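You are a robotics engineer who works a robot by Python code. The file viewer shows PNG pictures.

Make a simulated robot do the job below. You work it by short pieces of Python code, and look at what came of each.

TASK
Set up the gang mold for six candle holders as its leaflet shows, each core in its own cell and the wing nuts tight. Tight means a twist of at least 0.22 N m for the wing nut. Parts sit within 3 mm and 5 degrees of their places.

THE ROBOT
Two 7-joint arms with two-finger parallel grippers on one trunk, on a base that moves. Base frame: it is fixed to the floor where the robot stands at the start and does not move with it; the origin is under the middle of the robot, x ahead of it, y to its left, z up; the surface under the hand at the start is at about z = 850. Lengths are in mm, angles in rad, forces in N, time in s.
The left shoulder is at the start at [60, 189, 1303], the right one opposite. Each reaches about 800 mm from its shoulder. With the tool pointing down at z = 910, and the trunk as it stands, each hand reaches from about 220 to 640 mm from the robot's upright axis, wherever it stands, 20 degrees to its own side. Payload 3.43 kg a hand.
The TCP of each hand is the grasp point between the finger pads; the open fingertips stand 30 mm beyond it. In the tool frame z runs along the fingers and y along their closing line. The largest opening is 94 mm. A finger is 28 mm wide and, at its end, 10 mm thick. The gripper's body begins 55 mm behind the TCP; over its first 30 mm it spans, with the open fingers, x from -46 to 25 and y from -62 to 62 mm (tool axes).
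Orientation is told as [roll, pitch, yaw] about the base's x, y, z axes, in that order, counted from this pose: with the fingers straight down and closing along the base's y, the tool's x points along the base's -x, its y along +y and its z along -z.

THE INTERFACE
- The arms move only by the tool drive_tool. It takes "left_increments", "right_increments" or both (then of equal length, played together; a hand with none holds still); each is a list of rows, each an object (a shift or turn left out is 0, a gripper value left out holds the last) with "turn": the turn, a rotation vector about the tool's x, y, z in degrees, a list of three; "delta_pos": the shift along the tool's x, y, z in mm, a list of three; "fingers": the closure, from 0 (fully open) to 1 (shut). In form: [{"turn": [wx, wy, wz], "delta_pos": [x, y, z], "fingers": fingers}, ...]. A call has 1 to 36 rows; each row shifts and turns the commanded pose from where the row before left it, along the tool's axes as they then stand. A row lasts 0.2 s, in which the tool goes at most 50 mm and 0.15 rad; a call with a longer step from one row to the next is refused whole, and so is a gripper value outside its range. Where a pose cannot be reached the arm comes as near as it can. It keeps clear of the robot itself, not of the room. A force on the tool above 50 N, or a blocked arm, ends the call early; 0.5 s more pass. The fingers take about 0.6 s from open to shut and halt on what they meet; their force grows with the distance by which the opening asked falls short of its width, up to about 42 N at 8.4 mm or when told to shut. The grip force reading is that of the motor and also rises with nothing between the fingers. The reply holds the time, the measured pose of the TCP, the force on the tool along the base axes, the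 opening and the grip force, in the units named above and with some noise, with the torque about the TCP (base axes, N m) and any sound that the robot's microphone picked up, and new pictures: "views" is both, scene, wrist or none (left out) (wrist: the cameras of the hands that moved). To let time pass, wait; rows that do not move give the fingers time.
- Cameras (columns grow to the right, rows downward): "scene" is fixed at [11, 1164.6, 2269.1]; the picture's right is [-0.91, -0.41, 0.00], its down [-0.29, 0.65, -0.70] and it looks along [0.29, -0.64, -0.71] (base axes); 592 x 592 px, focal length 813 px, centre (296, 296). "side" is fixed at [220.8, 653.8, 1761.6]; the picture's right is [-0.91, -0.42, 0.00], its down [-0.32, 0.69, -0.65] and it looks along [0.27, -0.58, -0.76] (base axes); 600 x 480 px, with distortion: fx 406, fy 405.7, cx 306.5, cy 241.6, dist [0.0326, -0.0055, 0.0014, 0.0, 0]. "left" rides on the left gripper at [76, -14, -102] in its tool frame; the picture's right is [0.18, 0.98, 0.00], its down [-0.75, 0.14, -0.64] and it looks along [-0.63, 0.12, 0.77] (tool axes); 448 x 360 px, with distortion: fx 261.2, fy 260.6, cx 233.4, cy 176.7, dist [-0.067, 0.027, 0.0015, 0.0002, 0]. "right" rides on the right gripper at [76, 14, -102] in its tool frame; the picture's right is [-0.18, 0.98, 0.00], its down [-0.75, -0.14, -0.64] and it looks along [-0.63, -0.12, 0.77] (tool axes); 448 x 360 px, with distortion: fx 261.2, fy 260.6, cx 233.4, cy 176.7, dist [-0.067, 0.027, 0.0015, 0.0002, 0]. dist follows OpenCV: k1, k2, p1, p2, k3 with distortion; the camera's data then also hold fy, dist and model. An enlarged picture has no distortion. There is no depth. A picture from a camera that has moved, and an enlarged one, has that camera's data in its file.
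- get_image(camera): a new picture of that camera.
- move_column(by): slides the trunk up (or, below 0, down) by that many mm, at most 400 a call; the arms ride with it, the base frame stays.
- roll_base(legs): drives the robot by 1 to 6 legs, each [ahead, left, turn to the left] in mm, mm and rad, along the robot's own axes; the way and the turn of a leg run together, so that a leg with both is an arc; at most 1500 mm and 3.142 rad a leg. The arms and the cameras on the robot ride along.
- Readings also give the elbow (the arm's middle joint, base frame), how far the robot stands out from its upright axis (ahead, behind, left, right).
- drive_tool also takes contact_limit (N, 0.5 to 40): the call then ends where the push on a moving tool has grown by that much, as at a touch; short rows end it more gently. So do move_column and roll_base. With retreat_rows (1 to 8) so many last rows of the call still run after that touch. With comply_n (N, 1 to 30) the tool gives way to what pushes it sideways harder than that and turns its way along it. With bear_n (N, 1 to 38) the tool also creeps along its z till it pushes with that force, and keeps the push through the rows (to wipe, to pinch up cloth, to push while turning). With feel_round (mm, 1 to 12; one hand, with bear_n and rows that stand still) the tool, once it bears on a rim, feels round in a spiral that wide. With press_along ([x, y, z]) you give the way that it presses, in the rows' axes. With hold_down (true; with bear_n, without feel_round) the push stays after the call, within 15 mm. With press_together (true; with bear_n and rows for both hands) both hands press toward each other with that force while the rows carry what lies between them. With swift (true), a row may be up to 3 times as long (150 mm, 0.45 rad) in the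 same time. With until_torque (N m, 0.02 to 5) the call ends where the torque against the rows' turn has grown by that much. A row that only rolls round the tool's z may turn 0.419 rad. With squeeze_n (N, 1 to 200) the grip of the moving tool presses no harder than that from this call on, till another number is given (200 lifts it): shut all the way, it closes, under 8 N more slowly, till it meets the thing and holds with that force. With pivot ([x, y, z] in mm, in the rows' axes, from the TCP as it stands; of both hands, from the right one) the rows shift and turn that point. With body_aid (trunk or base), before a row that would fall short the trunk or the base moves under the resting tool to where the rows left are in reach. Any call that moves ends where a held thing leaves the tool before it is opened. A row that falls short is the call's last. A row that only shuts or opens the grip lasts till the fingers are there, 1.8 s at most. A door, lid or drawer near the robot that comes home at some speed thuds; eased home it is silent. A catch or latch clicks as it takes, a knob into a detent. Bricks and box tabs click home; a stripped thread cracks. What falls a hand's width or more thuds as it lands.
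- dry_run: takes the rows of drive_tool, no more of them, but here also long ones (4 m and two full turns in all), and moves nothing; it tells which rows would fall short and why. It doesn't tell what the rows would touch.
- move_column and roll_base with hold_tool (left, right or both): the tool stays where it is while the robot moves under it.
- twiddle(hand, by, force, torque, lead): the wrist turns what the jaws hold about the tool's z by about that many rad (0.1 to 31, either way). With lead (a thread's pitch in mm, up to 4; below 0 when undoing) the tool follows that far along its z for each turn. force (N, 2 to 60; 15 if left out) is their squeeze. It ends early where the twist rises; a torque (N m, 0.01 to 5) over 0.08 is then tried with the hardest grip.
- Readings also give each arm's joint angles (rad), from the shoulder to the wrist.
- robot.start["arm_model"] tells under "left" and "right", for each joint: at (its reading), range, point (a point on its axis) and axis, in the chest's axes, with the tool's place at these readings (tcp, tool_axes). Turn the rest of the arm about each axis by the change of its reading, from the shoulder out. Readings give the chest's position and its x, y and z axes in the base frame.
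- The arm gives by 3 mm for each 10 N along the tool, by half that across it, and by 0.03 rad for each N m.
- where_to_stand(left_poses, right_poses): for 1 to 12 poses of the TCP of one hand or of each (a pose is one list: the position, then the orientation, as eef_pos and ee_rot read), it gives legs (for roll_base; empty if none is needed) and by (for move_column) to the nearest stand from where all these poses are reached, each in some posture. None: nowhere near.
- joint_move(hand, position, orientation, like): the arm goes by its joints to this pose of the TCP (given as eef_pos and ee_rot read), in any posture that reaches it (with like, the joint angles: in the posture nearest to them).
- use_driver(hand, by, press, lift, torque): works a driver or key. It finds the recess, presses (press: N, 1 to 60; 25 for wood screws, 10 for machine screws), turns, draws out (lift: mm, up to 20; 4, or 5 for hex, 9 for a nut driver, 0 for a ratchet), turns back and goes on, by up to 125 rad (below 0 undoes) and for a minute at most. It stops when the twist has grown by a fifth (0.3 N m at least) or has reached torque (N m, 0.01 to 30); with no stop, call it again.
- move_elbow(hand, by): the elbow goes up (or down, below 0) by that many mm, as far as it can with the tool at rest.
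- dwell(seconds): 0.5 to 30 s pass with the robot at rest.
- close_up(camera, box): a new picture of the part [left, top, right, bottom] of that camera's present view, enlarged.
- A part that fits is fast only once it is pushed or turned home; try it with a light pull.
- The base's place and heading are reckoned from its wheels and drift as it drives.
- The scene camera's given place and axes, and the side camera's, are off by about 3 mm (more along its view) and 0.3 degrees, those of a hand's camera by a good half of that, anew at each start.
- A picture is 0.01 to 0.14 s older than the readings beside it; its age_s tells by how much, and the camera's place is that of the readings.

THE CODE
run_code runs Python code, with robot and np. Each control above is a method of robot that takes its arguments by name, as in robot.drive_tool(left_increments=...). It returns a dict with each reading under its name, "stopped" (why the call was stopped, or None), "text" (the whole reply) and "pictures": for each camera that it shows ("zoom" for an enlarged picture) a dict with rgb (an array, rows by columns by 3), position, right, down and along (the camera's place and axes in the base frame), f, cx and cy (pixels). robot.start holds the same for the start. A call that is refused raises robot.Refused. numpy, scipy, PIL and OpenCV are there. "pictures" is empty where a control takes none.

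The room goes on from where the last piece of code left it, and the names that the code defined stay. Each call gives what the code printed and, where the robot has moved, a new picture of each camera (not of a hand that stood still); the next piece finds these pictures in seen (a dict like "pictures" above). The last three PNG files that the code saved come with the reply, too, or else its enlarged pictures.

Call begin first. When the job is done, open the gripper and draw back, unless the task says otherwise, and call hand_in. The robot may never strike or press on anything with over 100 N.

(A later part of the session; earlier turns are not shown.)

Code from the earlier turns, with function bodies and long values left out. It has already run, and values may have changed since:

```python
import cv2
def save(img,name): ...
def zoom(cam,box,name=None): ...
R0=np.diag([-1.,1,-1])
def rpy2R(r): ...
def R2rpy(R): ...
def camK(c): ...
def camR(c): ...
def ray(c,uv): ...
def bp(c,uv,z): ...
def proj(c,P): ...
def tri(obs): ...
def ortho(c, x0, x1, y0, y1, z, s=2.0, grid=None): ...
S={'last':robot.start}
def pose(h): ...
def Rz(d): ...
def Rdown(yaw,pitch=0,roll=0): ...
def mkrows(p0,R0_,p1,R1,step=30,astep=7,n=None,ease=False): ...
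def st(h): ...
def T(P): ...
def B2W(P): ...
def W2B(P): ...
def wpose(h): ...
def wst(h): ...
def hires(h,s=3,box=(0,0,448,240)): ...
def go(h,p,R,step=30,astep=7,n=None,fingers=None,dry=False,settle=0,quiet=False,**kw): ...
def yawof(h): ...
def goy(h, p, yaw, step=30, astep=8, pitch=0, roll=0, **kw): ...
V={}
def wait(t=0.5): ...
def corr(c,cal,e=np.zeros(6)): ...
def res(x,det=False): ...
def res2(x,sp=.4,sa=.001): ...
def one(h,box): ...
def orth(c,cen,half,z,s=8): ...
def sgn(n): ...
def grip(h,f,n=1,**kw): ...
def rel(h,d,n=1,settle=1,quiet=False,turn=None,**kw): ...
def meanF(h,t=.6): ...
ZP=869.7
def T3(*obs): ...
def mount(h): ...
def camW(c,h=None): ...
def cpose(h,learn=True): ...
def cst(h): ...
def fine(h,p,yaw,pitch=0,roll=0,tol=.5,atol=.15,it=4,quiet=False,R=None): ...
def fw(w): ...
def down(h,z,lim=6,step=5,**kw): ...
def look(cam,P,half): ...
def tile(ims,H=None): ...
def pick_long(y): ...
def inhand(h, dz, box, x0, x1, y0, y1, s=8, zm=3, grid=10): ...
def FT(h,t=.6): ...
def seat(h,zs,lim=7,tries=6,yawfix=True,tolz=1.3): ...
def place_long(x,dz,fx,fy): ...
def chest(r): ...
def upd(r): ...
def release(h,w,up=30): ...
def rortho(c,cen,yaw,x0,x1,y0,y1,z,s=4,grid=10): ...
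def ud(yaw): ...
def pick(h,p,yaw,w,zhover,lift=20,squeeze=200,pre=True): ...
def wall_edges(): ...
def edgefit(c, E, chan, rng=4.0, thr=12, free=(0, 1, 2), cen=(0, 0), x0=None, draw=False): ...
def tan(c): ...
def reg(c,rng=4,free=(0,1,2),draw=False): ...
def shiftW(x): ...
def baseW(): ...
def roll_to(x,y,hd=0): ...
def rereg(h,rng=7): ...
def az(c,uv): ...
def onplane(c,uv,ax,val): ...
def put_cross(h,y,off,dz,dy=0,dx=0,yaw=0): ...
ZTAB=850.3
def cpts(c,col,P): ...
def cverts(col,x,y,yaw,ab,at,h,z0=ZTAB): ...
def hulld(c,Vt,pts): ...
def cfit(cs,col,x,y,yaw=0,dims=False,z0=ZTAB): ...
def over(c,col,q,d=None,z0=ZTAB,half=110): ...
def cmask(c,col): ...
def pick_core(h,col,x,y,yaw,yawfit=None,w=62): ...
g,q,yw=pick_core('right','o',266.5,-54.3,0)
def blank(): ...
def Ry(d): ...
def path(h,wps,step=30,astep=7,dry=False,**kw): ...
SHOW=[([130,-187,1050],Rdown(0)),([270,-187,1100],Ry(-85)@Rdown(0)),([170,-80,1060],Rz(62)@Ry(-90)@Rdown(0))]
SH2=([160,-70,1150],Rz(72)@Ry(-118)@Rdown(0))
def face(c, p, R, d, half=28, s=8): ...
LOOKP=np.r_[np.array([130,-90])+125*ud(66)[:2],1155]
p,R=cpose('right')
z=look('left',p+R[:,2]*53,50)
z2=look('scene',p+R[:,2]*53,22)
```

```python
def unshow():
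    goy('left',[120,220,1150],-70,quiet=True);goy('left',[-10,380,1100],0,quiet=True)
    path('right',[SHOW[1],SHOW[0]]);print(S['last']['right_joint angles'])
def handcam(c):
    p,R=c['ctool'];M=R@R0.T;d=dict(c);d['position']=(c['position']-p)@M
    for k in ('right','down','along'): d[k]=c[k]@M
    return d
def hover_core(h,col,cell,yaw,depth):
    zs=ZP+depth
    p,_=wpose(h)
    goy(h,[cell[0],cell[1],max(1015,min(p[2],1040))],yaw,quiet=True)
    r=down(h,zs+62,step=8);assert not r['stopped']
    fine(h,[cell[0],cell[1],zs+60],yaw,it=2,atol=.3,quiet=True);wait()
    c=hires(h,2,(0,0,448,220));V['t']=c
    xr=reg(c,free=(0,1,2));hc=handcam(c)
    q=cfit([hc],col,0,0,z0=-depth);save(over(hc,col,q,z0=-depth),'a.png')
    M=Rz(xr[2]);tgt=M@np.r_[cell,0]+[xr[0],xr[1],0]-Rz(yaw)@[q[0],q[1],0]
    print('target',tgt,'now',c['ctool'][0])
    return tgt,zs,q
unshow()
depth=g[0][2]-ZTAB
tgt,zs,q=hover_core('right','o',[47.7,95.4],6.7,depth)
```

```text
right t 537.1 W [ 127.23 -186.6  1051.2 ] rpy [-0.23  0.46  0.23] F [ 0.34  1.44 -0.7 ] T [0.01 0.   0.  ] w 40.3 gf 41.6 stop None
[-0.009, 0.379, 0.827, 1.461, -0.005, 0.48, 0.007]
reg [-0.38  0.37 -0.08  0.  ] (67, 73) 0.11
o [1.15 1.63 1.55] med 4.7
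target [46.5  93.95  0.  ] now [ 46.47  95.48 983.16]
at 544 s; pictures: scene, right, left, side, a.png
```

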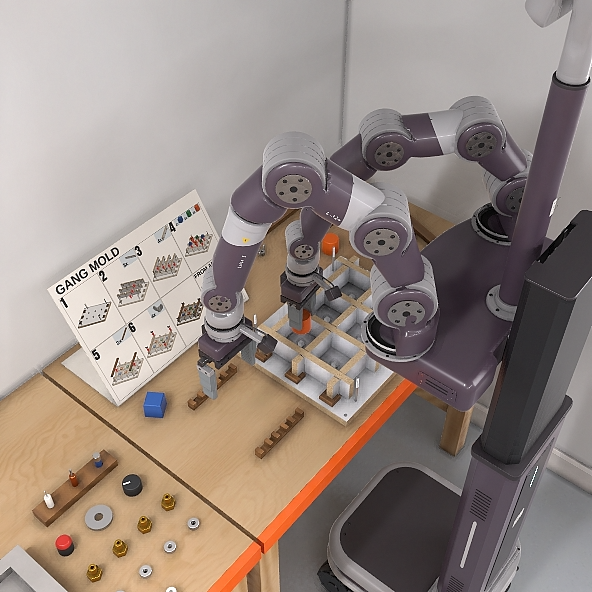

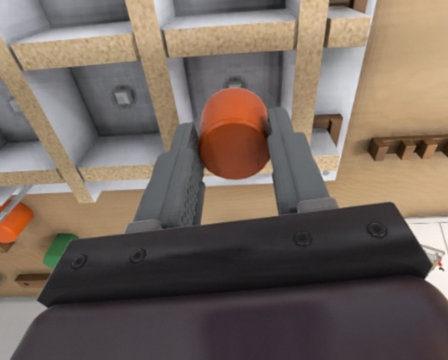

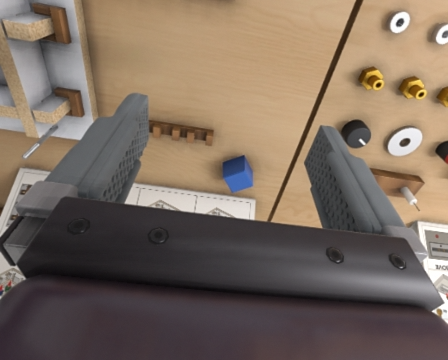

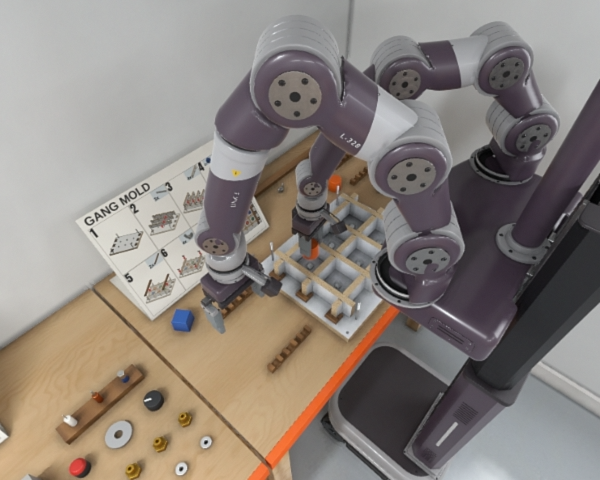

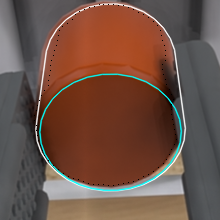

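```python
def put_core(h,tgt,zs,yaw,w):
    p,R=cpose(h);d=tgt-p;d[2]=0
    rel(h,d+[0,0,-5],n=2,quiet=True)
    r=down(h,zs+16,lim=5,step=3);assert not r['stopped']
    fine(h,[tgt[0],tgt[1],zs+15],yaw,it=1,tol=.8,atol=.4)
    ok=seat(h,zs,lim=6,tries=6,yawfix=False)
    if ok:
        down(h,zs-3,lim=9,step=1);cst(h)
    return ok
print(put_core('right',tgt+[.4,.3,0],zs,6.7,48),zs)
z=look('scene',[47.7,95.4,900],35);save(z['rgb'][::2,::2],'a.png')
```

```text
right cW [ 47.59  93.41 938.55] rpy [-0.21  0.06  6.64] F [ 0.88 -0.18 -0.9 ] T [-0.01  0.03 -0.01] w 40.3 gf 41.9
STOP stopped in row 18 (right hand): the forc
0 p [ 47.2   96.82 922.97] rpy [ 0.36 -0.09  6.89] dF [0.29 2.75 0.41] dT [ 0.12 -0.02  0.  ]
right cW [ 47.18  96.84 922.95] rpy [ 0.32 -0.07  6.89] F [0.64 2.97 7.8 ] T [0.03 0.08 0.05] w 40.3 gf 41.7
True 922.5367277470696
at 556 s; pictures: scene, right, side, a.png
```

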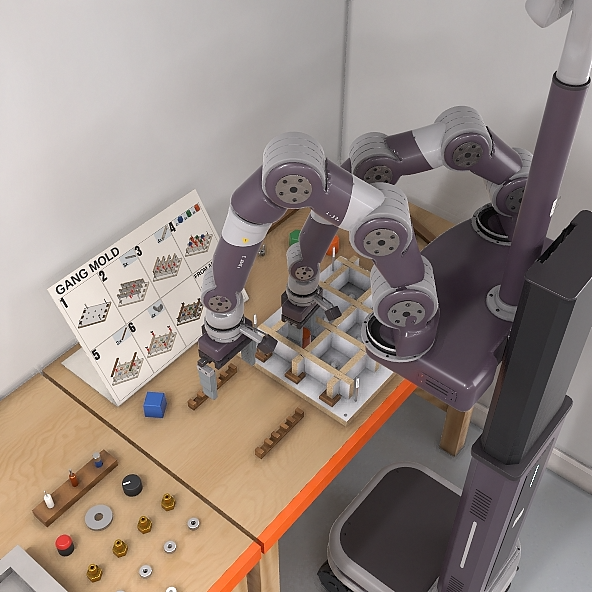

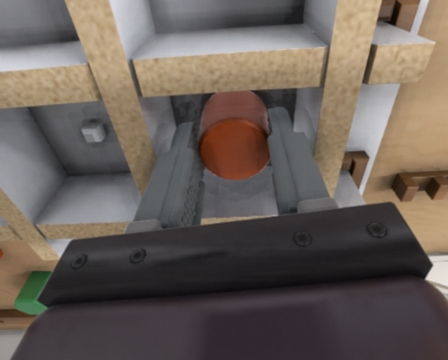

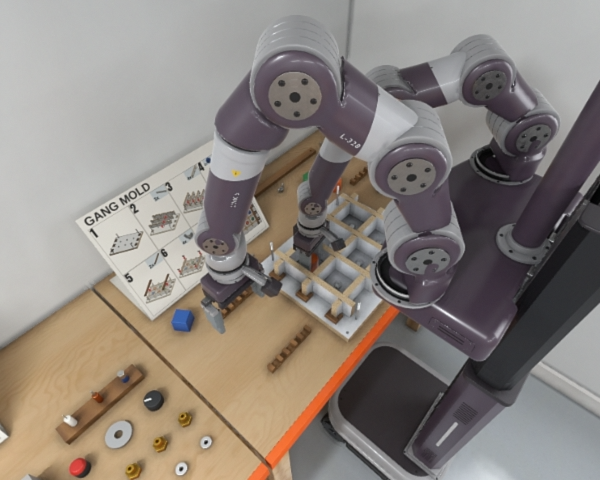

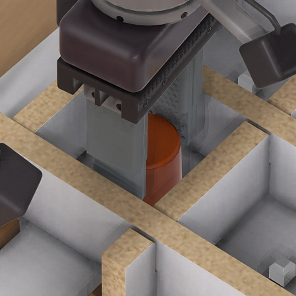

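```python
rel('right',[0,.7,0],quiet=True);release('right',48,up=40)
goy('right',[100,0,1020],0,quiet=True)
def show(depth):
    p,_=wpose('right');goy('right',[p[0],p[1],1000],yawof('right'),quiet=True)
    goy('right',SHOW[0][0],0,quiet=True);path('right',SHOW[1:])
    goy('left',[100,200,1150],-90,quiet=True);goy('left',LOOKP,-114,step=20,quiet=True);wait()
    p,R=cpose('right');z=look('left',p+R[:,2]*depth,50)
    im=face(z,p,R,depth);save(im,'s.png')
    M=R@R0.T;e=dict(z);e['position']=(z['position']-p)@M
    for k in ('right','down','along'): e[k]=z[k]@M
    o=ortho(e,-14,14,-14,14,-depth,8).astype(np.float32).max(2);m=(o<.62*np.median(o)).astype(np.uint8)
    k=max(cv2.findContours(m,cv2.RETR_EXTERNAL,cv2.CHAIN_APPROX_NONE)[0],key=cv2.contourArea);rc=cv2.minAreaRect(k)
    a=(-rc[2]+45)%90-45;print('socket',np.array(rc[1])/8,'yaw in hand',a);return a
g,q,yw=pick_core('right','g',277.7,-175,0);depth=g[0][2]-ZTAB
a=show(depth)
```

```text
right t 561.1 W [ 45.91  95.97 962.3 ] rpy [ 0.17 -0.06  7.04] F [ 0.54 -0.47  0.7 ] T [-0.03 -0.01  0.03] w 48.5 gf 0.0 stop None
g [ 277.78 -174.71   -6.16] med 0.67
right cW [ 278.27 -175.03  903.55] rpy [ 0.02  0.07 23.5 ] F [ 0.08  0.85 -0.4 ] T [-0.    0.01  0.01] w 38.3 gf 42.4
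load (array([-0.12,  0.27, -0.45]), array([-0.  ,  0.  ,  0.02])) 38.3
right t 584.7 W [ 130.16  -90.06 1083.7 ] rpy [-179.85  -81.99 -114.14] F [-0.14 -0.25 -0.8 ] T [-0.05 -0.    0.01] w 38.3 gf 41.8 stop None
socket [10.67 10.64] yaw in hand -30.141386032104492
at 591 s; pictures: scene, right, left, side, s.png
```

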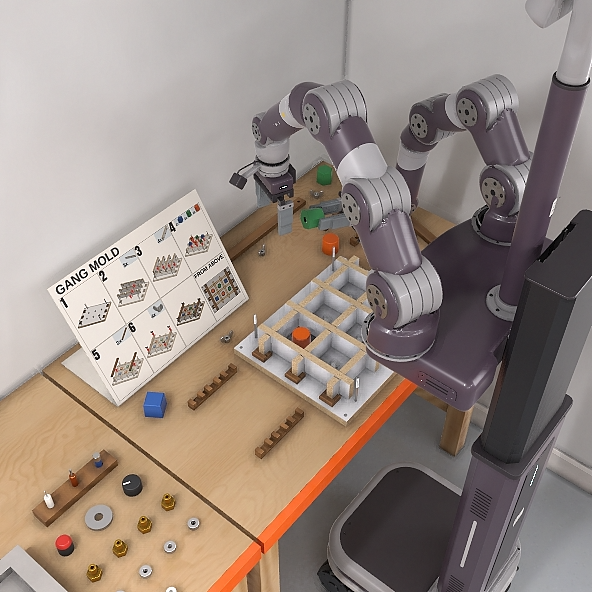

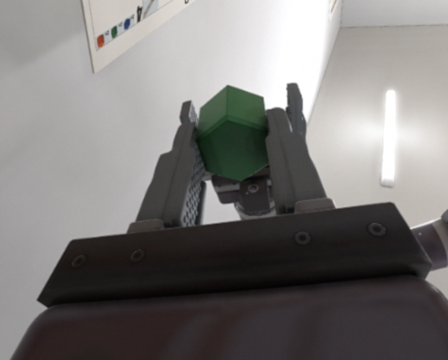

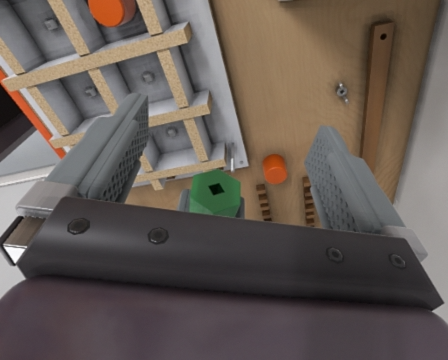

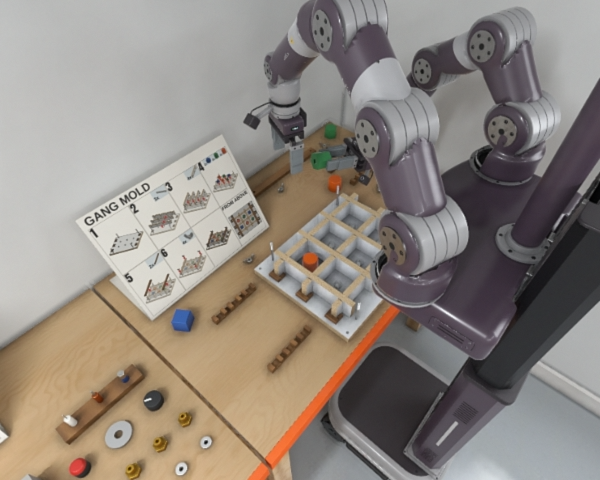

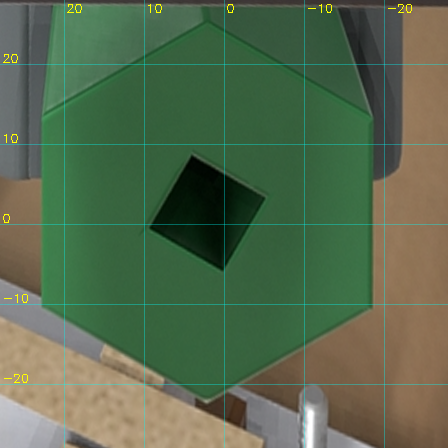

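```python
unshow()
tgt,zs,q=hover_core('right','g',[47.7,0],30,depth)
z=zoom('scene',[190,260,250,320])
Hm=cv2.getPerspectiveTransform(np.float32([[111,267],[377,63],[500,316],[243,525]]),np.float32([[20,20],[616,20],[616,496],[20,496]]))
save(cv2.warpPerspective(z['rgb'],Hm,(636,516),flags=cv2.INTER_CUBIC),'b.png')
```

```text
right t 600.8 W [ 128.   -188.67 1051.6 ] rpy [-0.29 -0.06  0.23] F [ 0.18 -0.26 -0.4 ] T [-0.01  0.02 -0.03] w 38.3 gf 41.8 stop None
[-0.009, 0.688, 0.311, 1.813, -0.017, 0.328, 0.021]
reg [0.03 0.85 0.1  0.  ] (62, 64) 0.3
g [  0.57   0.83 -29.58] med 2.04
target [47.65 -0.07  0.  ] now [ 46.33   0.98 983.94]
at 607 s; pictures: scene, right, left, side, a.png, b.png
```

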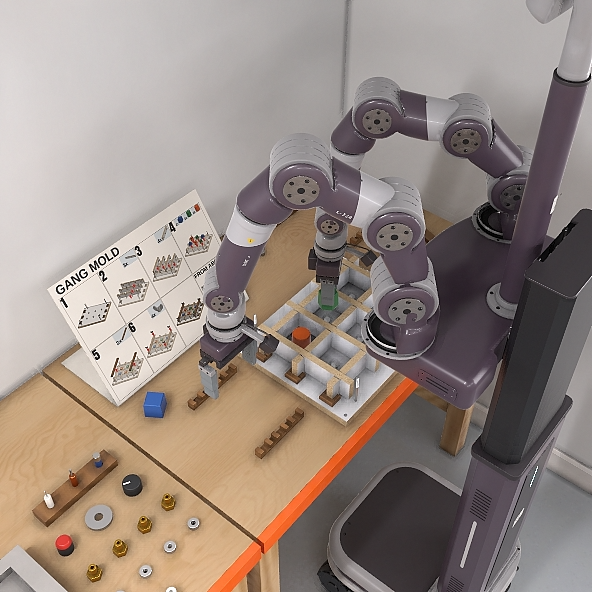

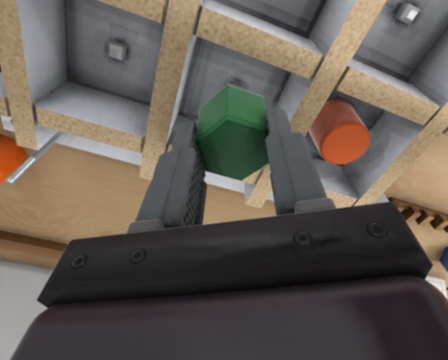

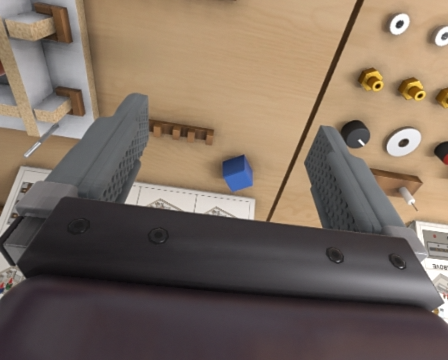

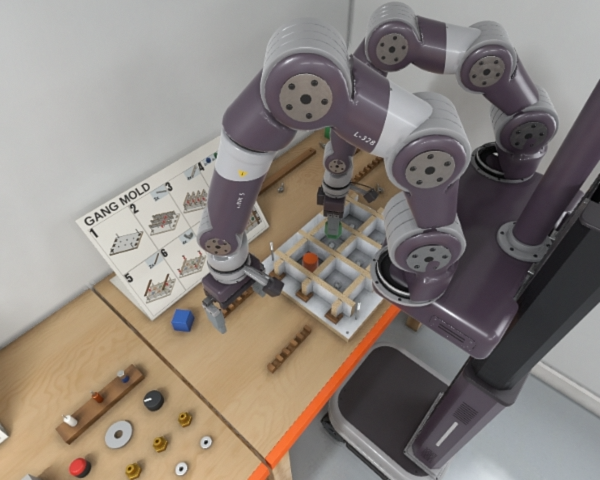

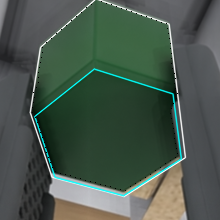

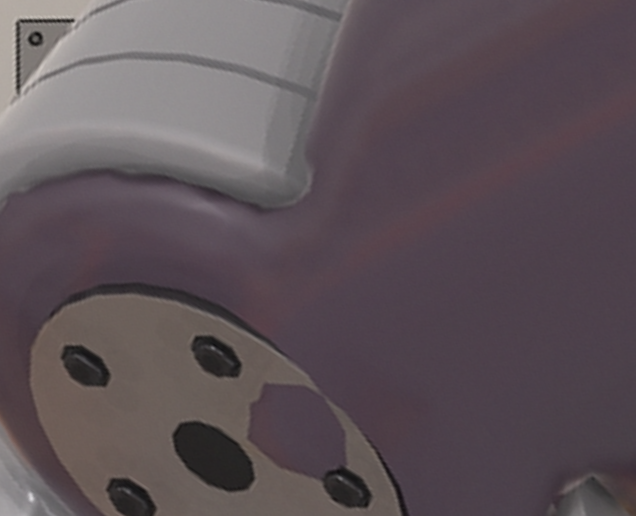

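```python
goy('left',[-130,470,1100],0,quiet=True);wait()
z=zoom('scene',[190,260,250,320])
save(cv2.warpPerspective(z['rgb'],Hm,(636,516),flags=cv2.INTER_CUBIC),'b.png')
```

```text
at 610 s; pictures: scene, left, side, b.png
```

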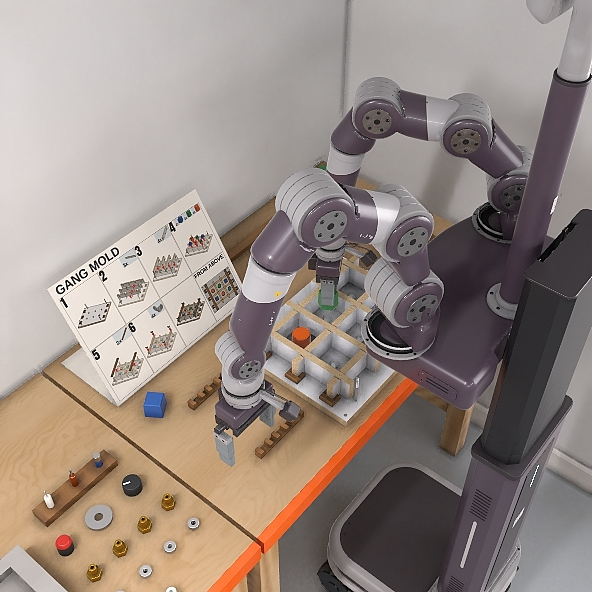

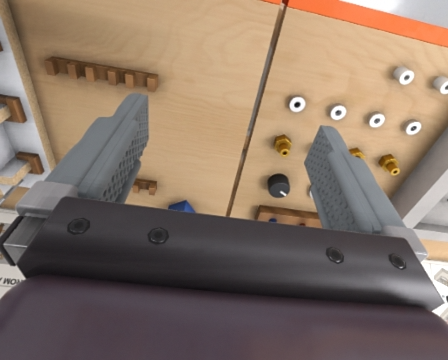

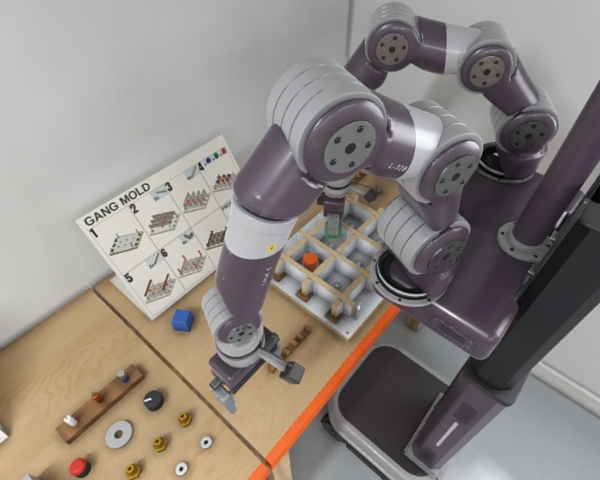

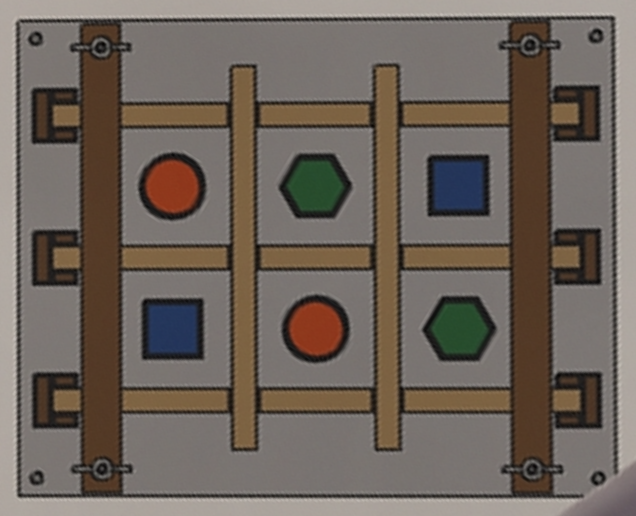

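```python
ok=put_core('right',tgt+[0,.3,0],zs,30.1,46);print(ok,zs)
if ok:
    release('right',45,up=50)
    goy('right',[30,-200,1020],0,fingers=0,quiet=True)
    # blue core on the right
    for yw in (-132,-42,48,138): goy('right',[-123.8,-296.4,975],yw,dry=True)
blank()
```

```text
right cW [ 47.56   0.22 937.32] rpy [ 0.01 -0.26 29.96] F [-0.22  0.04 -0.7 ] T [-0.01 -0.    0.  ] w 38.3 gf 41.9
STOP stopped in row 19 (right hand): the forc
0 p [ 47.31  -1.37 923.75] rpy [ 0.07 -0.14 30.02] dF [ 0.32  0.49 -0.11] dT [ 0.02  0.04 -0.01]
STOP stopped in row 5 (right hand): the force
right cW [ 47.69  -0.83 923.73] rpy [ 0.07 -0.13 30.04] F [ 0.44 -0.09 -0.3 ] T [-0.02  0.   -0.02] w 38.3 gf 41.4
True 922.9593484731832
right t 626.6 W [ 46.03  -0.36 974.8 ] rpy [ 0.   -0.06 30.02] F [-0.04 -0.22 -0.2 ] T [-0.01 -0.01 -0.01] w 44.4 gf 0.0 stop None
every row is in reach
every row is in reach
every row is in reach
every row is in reach
at 629 s; pictures: scene, right, side, z.png
```

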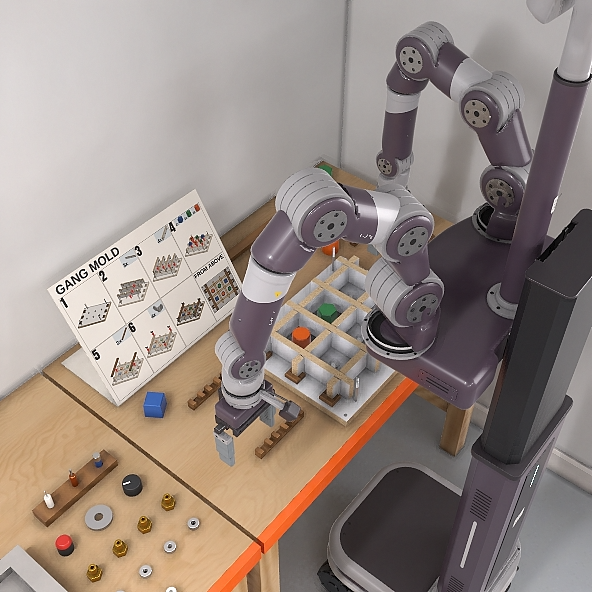

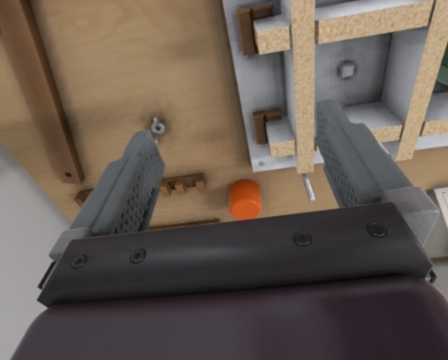

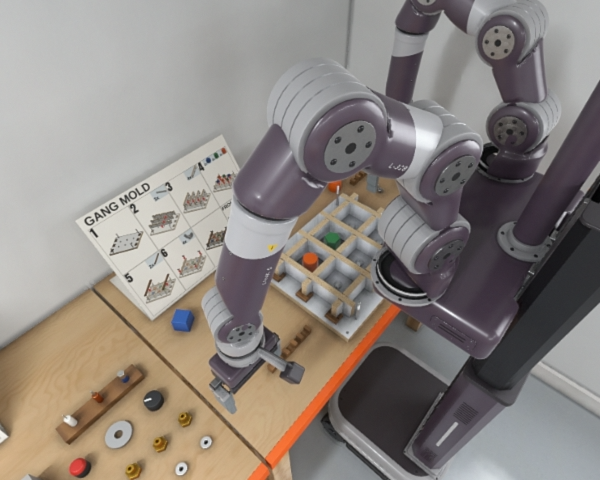

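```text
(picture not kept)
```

```python
g,q,yw=pick_core('right','b',-123.8,-296.4,48);depth=g[0][2]-ZTAB
goy('right',[-110,-300,1020],yw,quiet=True);goy('right',[20,-220,1020],0,quiet=True)
tgt,zs,q=hover_core('right','b',[47.7,-95.4],0,depth)
ok=put_core('right',tgt,zs,0,46);print(ok,zs)
```

```text
b [-125.98 -294.75  -41.82] med 0.36
right cW [-124.58 -293.33  905.4 ] rpy [ 0.37 -0.15 48.06] F [0.98 0.58 0.9 ] T [ 0.   -0.05  0.  ] w 36.6 gf 41.2
load (array([-0.05, -0.05, -0.63]), array([ 0.  ,  0.01, -0.01])) 36.6
reg [-1.24 -0.63  0.03  0.  ] (45, 55) 0.19
b [-0.24  0.73  0.92] med 0.55
target [ 46.75 -96.74   0.  ] now [ 46.91 -96.71 984.71]
right cW [ 47.49 -97.5  939.37] rpy [-0.33 -0.2   0.01] F [-0.56 -0.98 -0.1 ] T [0.02 0.04 0.02] w 36.5 gf 41.4
STOP stopped in row 10 (right hand): the forc
0 p [ 47.82 -96.88 934.29] rpy [-0.31 -0.14  0.13] dF [-0.46  1.06  1.01] dT [ 0.06  0.   -0.02]
STOP stopped in row 14 (right hand): the forc
1 p [ 47.06 -95.22 923.27] rpy [-0.41 -0.03  0.  ] dF [ 0.12 -0.16 -0.04] dT [-0.01 -0.03  0.01]
right cW [ 47.14 -94.88 923.21] rpy [-0.37  0.01  0.  ] F [-0.07 -1.26  3.7 ] T [0.05 0.02 0.05] w 36.5 gf 41.2
True 924.7850154710693
at 663 s; pictures: scene, right, side, a.png
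```

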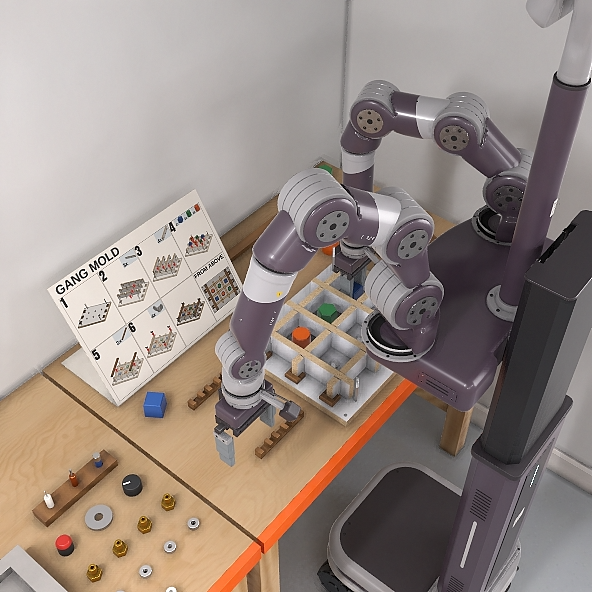

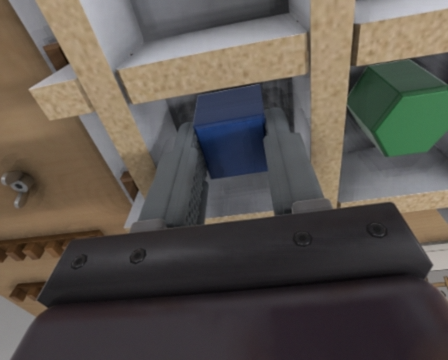

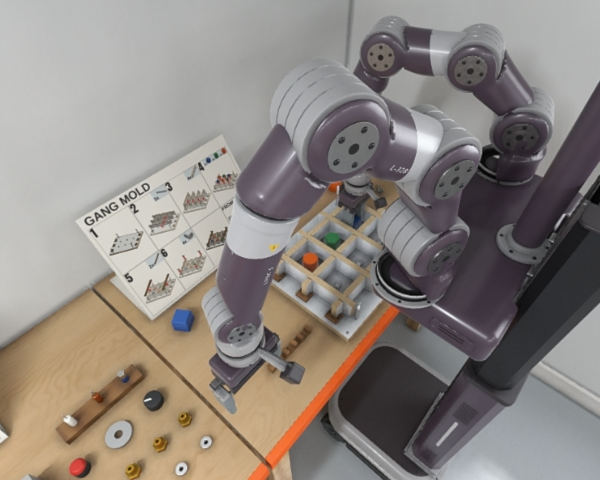

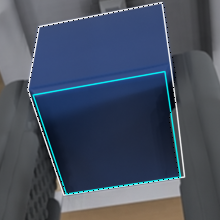

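```python
release('right',44,up=50)
goy('right',[150,-180,1010],0,fingers=0,quiet=True)
gR,q,yw=pick_core('right','o',205,-218,90);depthR=gR[0][2]-ZTAB
aR=show(depthR)
```

```text
right t 667.2 W [ 47.03 -94.17 972.8 ] rpy [-0.17 -0.11  0.11] F [-1.08 -0.6  -0.5 ] T [ 0.03  0.01 -0.06] w 43.6 gf 0.0 stop None
o [ 205.61 -217.35   -0.2 ] med 0.47
right cW [ 206.58 -217.99  905.94] rpy [ 0.16  0.05 89.72] F [ 0.37 -0.21 -0.2 ] T [0.03 0.01 0.  ] w 40.6 gf 41.7
load (array([ 0.01,  0.25, -0.45]), array([-0.01, -0.01,  0.01])) 40.6
right t 691.2 W [ 130.08  -89.77 1084.4 ] rpy [ 179.51  -81.88 -113.39] F [-0.1  -0.03 -0.4 ] T [-0.01 -0.    0.  ] w 40.6 gf 42.4 stop None
socket [10.38 10.33] yaw in hand -9.090276718139648
at 698 s; pictures: scene, right, left, side, s.png
```

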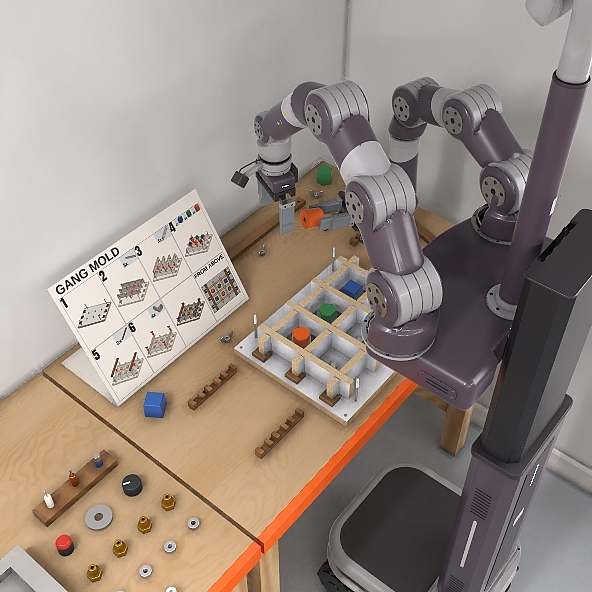

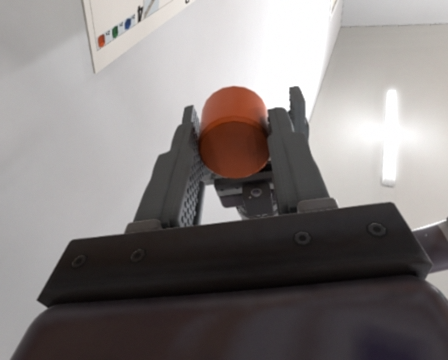

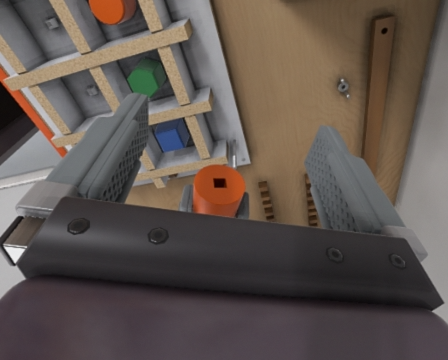

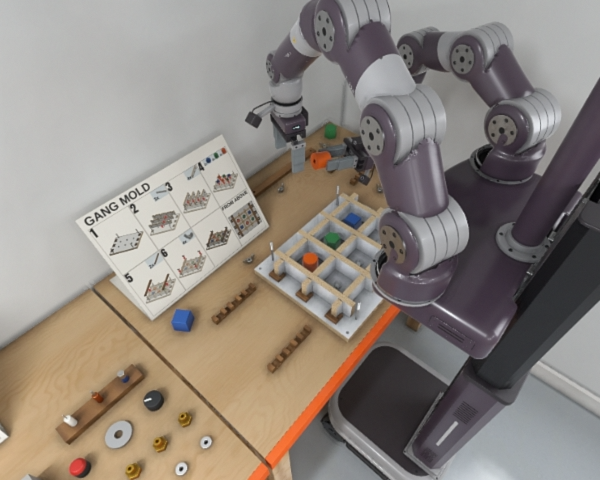

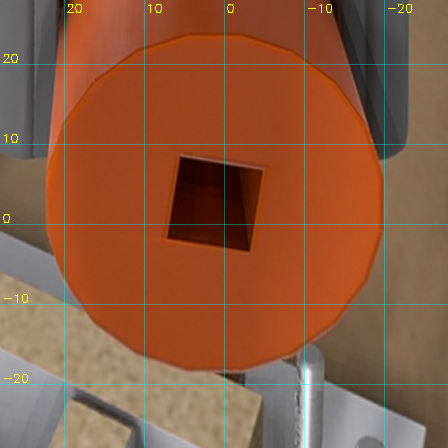

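```python
unshow()
gL,q,ywL=pick_core('left','b',181,424,32);depthL=gL[0][2]-ZTAB
goy('left',[150,400,1030],ywL,quiet=True);goy('left',[60,380,1050],0,quiet=True)
roll_to(-372,2)
tgt,zs,q=hover_core('right','o',[-47.7,0],-aR,depthR)
```

```text
right t 707.2 W [ 131.51 -187.09 1051.1 ] rpy [-0.17  0.29  0.28] F [ 0.49 -0.28 -0.9 ] T [ 0.02  0.03 -0.02] w 40.3 gf 42.0 stop None
[-0.01, 0.658, 0.278, 1.831, -0.005, 0.379, 0.009]
b [183.34 423.22  34.2 ] med 0.59
left cW [183.34 424.25 903.5 ] rpy [ 0.2   0.1  34.27] F [-0.33 -0.3   0.4 ] T [ 0.   -0.04  0.  ] w 36.6 gf 41.8
load (array([ 0.09,  0.34, -0.15]), array([-0.  , -0.  ,  0.01])) 36.6
base [-373.49   -0.41   -0.23] None
reg [-1.8   0.18 -0.08  0.  ] (89, 112) 0.21
o [0.14 0.27 0.42] med 2.29
target [-49.59  -0.05   0.  ] now [-49.03   0.37 986.29]
at 733 s; pictures: scene, right, left, side, a.png
```

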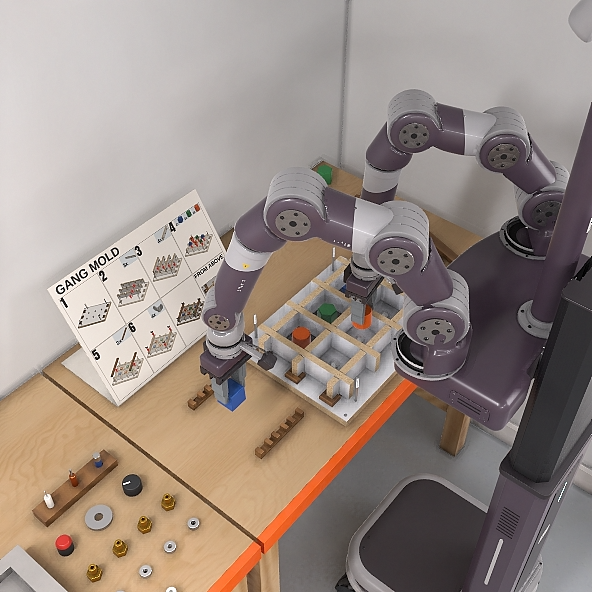

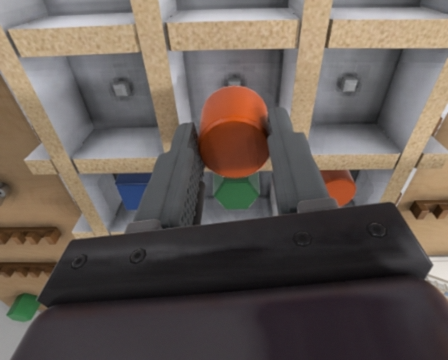

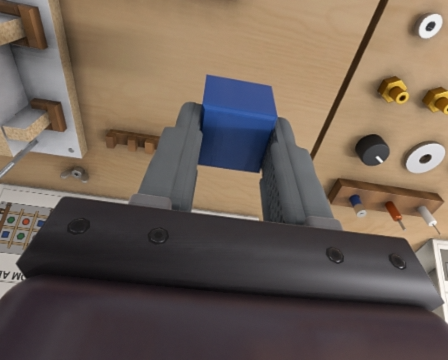

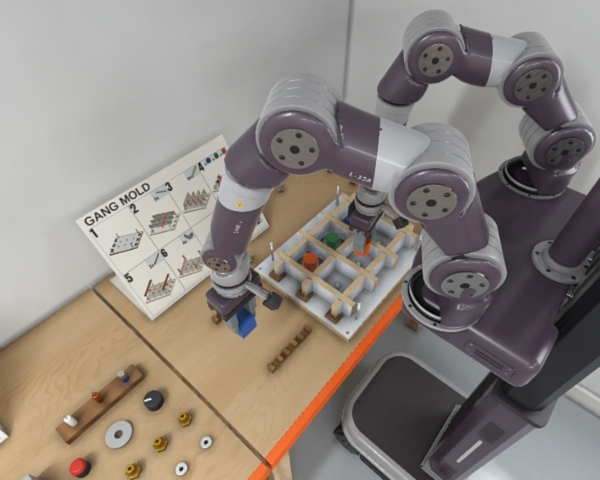

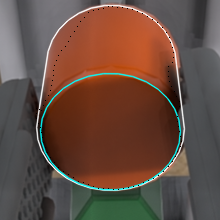

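```python
ok=put_core('right',tgt+[.3,0,0],zs,-aR,48);print(ok,zs)
if ok:
    release('right',48,up=50);shiftW([-1.2,0,0])
    goy('right',[0,-260,1050],0,fingers=0,quiet=True)
    tgt,zs,q=hover_core('left','b',[-47.7,95.4],0,depthL)
    ok=put_core('left',tgt,zs,0,46);print(ok,zs)
```

```text
right cW [-49.91   2.85 939.2 ] rpy [-0.21  0.25  9.19] F [-0.88  0.18 -0.1 ] T [-0.   -0.02 -0.04] w 40.3 gf 42.3
STOP stopped in row 8 (right hand): the force
0 p [-50.16   2.55 935.91] rpy [-0.17  0.31  9.18] dF [-0.44 -0.04  0.18] dT [-0.    0.05 -0.03]
STOP stopped in row 4 (right hand): the force
1 p [-50.47   2.5  935.95] rpy [-0.21  0.37  9.18] dF [-0.44  0.25 -0.13] dT [-0.02  0.06 -0.03]
STOP stopped in row 4 (right hand): the force
2 p [-51.01   2.68 936.96] rpy [-0.32  0.39  9.11] dF [-0.5  -0.11 -0.07] dT [-0.01  0.03  0.  ]
STOP stopped in row 3 (right hand): the force
3 p [-50.02   1.65 935.8 ] rpy [-0.16  0.31  9.15] dF [-0.26  0.02  0.21] dT [ 0.01  0.05 -0.01]
STOP stopped in row 5 (right hand): the force
4 p [-50.24   0.17 935.01] rpy [-0.11 -0.08  9.15] dF [1.82 0.03 0.97] dT [-0.02 -0.1  -0.02]
STOP stopped in row 6 (right hand): the force
5 p [-49.63   2.04 932.57] rpy [-0.09 -0.06  9.15] dF [1.32 0.68 0.92] dT [ 0.02 -0.06 -0.  ]
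False 925.336898782188
at 758 s; pictures: scene, right, side
```

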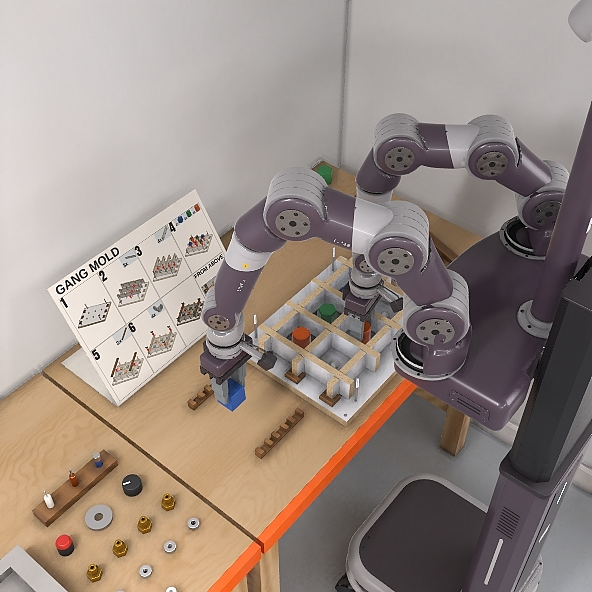

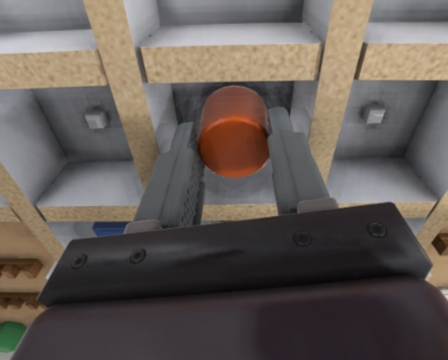

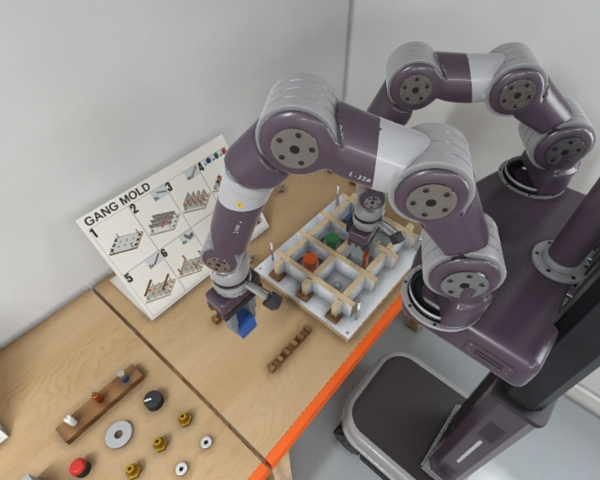

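```python
rel('right',[.8,0,0],quiet=True)
ok=seat('right',zs,lim=7,tries=5,yawfix=False);print(ok,zs)
if ok:
    down('right',zs-3,lim=9,step=1);cst('right')
    release('right',48,up=50);shiftW([-1.2,0,0])
    goy('right',[0,-260,1050],0,fingers=0,quiet=True)
    tgt,zs,q=hover_core('left','b',[-47.7,95.4],0,depthL)
    ok=put_core('left',tgt,zs,0,46);print(ok,zs)
```

```text
STOP stopped in row 12 (right hand): the forc
0 p [-49.13   1.17 923.64] rpy [-0.21  0.14  9.02] dF [-0.16 -1.42 -0.44] dT [-0.05  0.02  0.02]
True 925.336898782188
right cW [-48.99   1.15 923.63] rpy [-0.19  0.08  9.03] F [-1.34 -1.92  1.8 ] T [-0.05  0.01 -0.04] w 40.3 gf 42.1
right t 767.9 W [-48.13   3.   974.2 ] rpy [-0.17  0.23  9.05] F [ 0.31  0.39 -0.1 ] T [0.   0.03 0.01] w 48.1 gf 0.1 stop None
reg [-0.2   0.44 -0.05  0.  ] (48, 86) 0.19
b [-1.66 -0.69  0.79] med 0.89
target [-46.15  96.57   0.  ] now [-47.29  95.79 983.17]
left cW [-44.73  96.17 938.08] rpy [-0.01 -0.    0.02] F [0. 0. 0.] T [-0.01 -0.01  0.  ] w 36.6 gf 41.8
STOP stopped in row 17 (left hand): the force
0 p [-46.39  96.98 923.9 ] rpy [-0.06  0.04  0.06] dF [-2.18  0.2  -0.44] dT [-0.01  0.08 -0.02]
STOP stopped in row 5 (left hand): the force 
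left cW [-44.81  97.19 922.05] rpy [0.13 0.41 0.06] F [-2.11  1.29  0.3 ] T [ 0.02  0.06 -0.04] w 36.6 gf 41.7
True 922.9037848177202
at 791 s; pictures: scene, right, left, side, a.png
```

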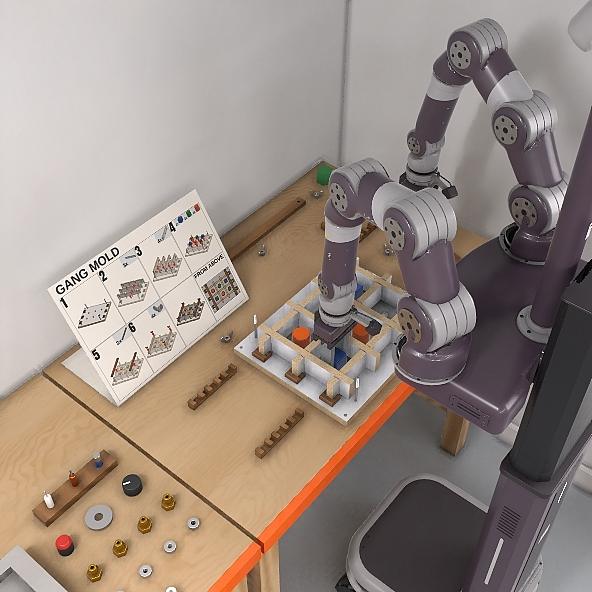

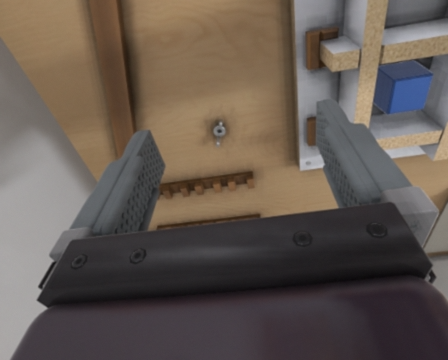

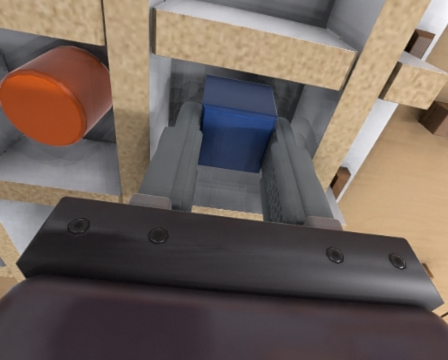

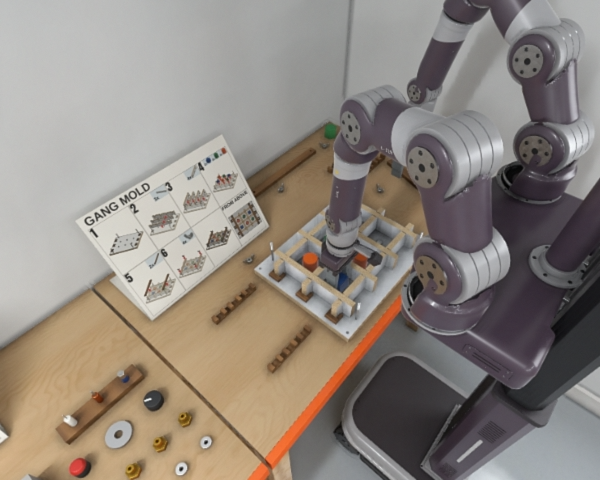

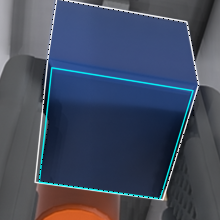

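```python
rel('left',[-.5,0,0],quiet=True);release('left',44,up=50)
goy('left',[-60,200,1080],0,fingers=0,quiet=True);goy('left',[-130,440,1100],0,quiet=True)
roll_to(-165,-70)
goy('right',[330,-420,1000],0,dry=True);goy('right',[398,-437,975],-2,dry=True);print(S['last']['stands out'])
blank()
```

```text
left t 795.5 W [-42.76  96.87 974.2 ] rpy [-0.23  0.11 -0.12] F [-0.4  -0.83 -0.1 ] T [ 0.03  0.01 -0.01] w 44.0 gf 0.0 stop None
base [-161.35  -67.94   -0.06] None
every row is in reach
every row is in reach
[415.0, 261.0, 504.0, 322.0]
at 803 s; pictures: scene, right, left, side, z.png
```

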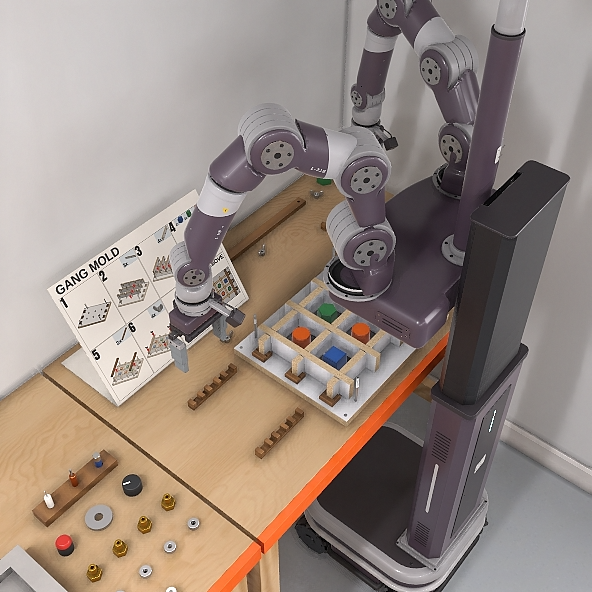

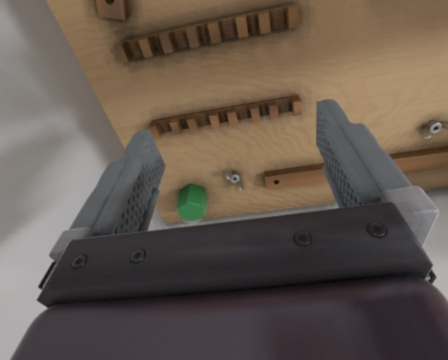

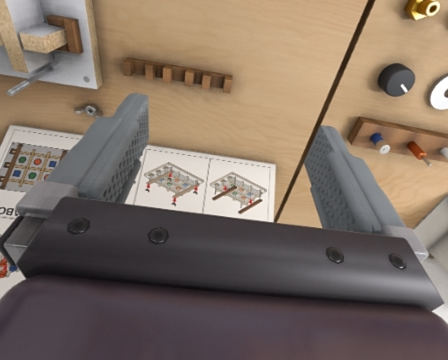

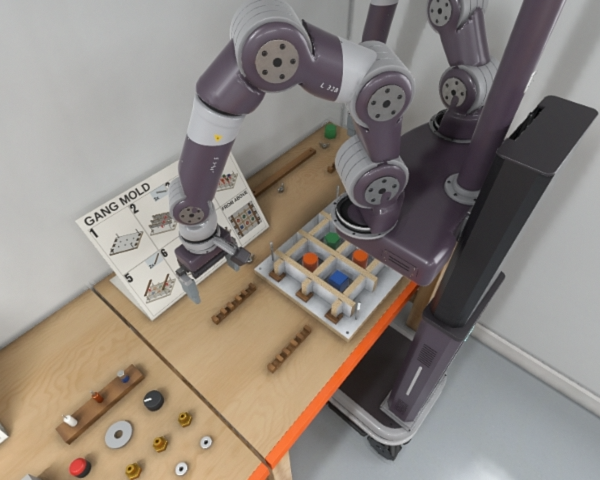

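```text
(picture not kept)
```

```python
goy('right',[360,-430,980],-2,quiet=True)
r=goy('right',[398,-437,975],-2,step=5,contact_limit=4);assert not r['stopped']
gR,q,yw=pick_core('right','g',398,-437,-2);depthR=gR[0][2]-ZTAB
goy('right',[370,-425,990],yw,quiet=True);goy('right',[260,-330,1030],0,quiet=True)
roll_to(-307,2)
aR=show(depthR)
```

```text
right t 807.2 W [ 398.26 -436.77  976.8 ] rpy [-0.29  0.17 -2.12] F [0.11 0.34 0.2 ] T [0.02 0.01 0.02] w 93.7 gf 0.1 stop None
g [ 397.79 -436.88   27.68] med 0.35
right cW [ 396.58 -438.4   903.45] rpy [-0.15  0.06 -2.19] F [0.6  0.47 0.7 ] T [ 0.01  0.01 -0.02] w 38.5 gf 42.3
load (array([-0.15,  0.08, -0.77]), array([ 0.02, -0.01, -0.02])) 38.5
base [-310.88    0.08   -0.46] None
right t 830.5 W [ 131.47  -89.72 1085.6 ] rpy [ 178.93  -82.22 -113.22] F [ 0.72 -0.74  0.1 ] T [ 0.01 -0.01  0.  ] w 38.4 gf 41.0 stop None
socket [10.48 10.82] yaw in hand 29.744884490966797
at 837 s; pictures: scene, right, left, side, s.png
```

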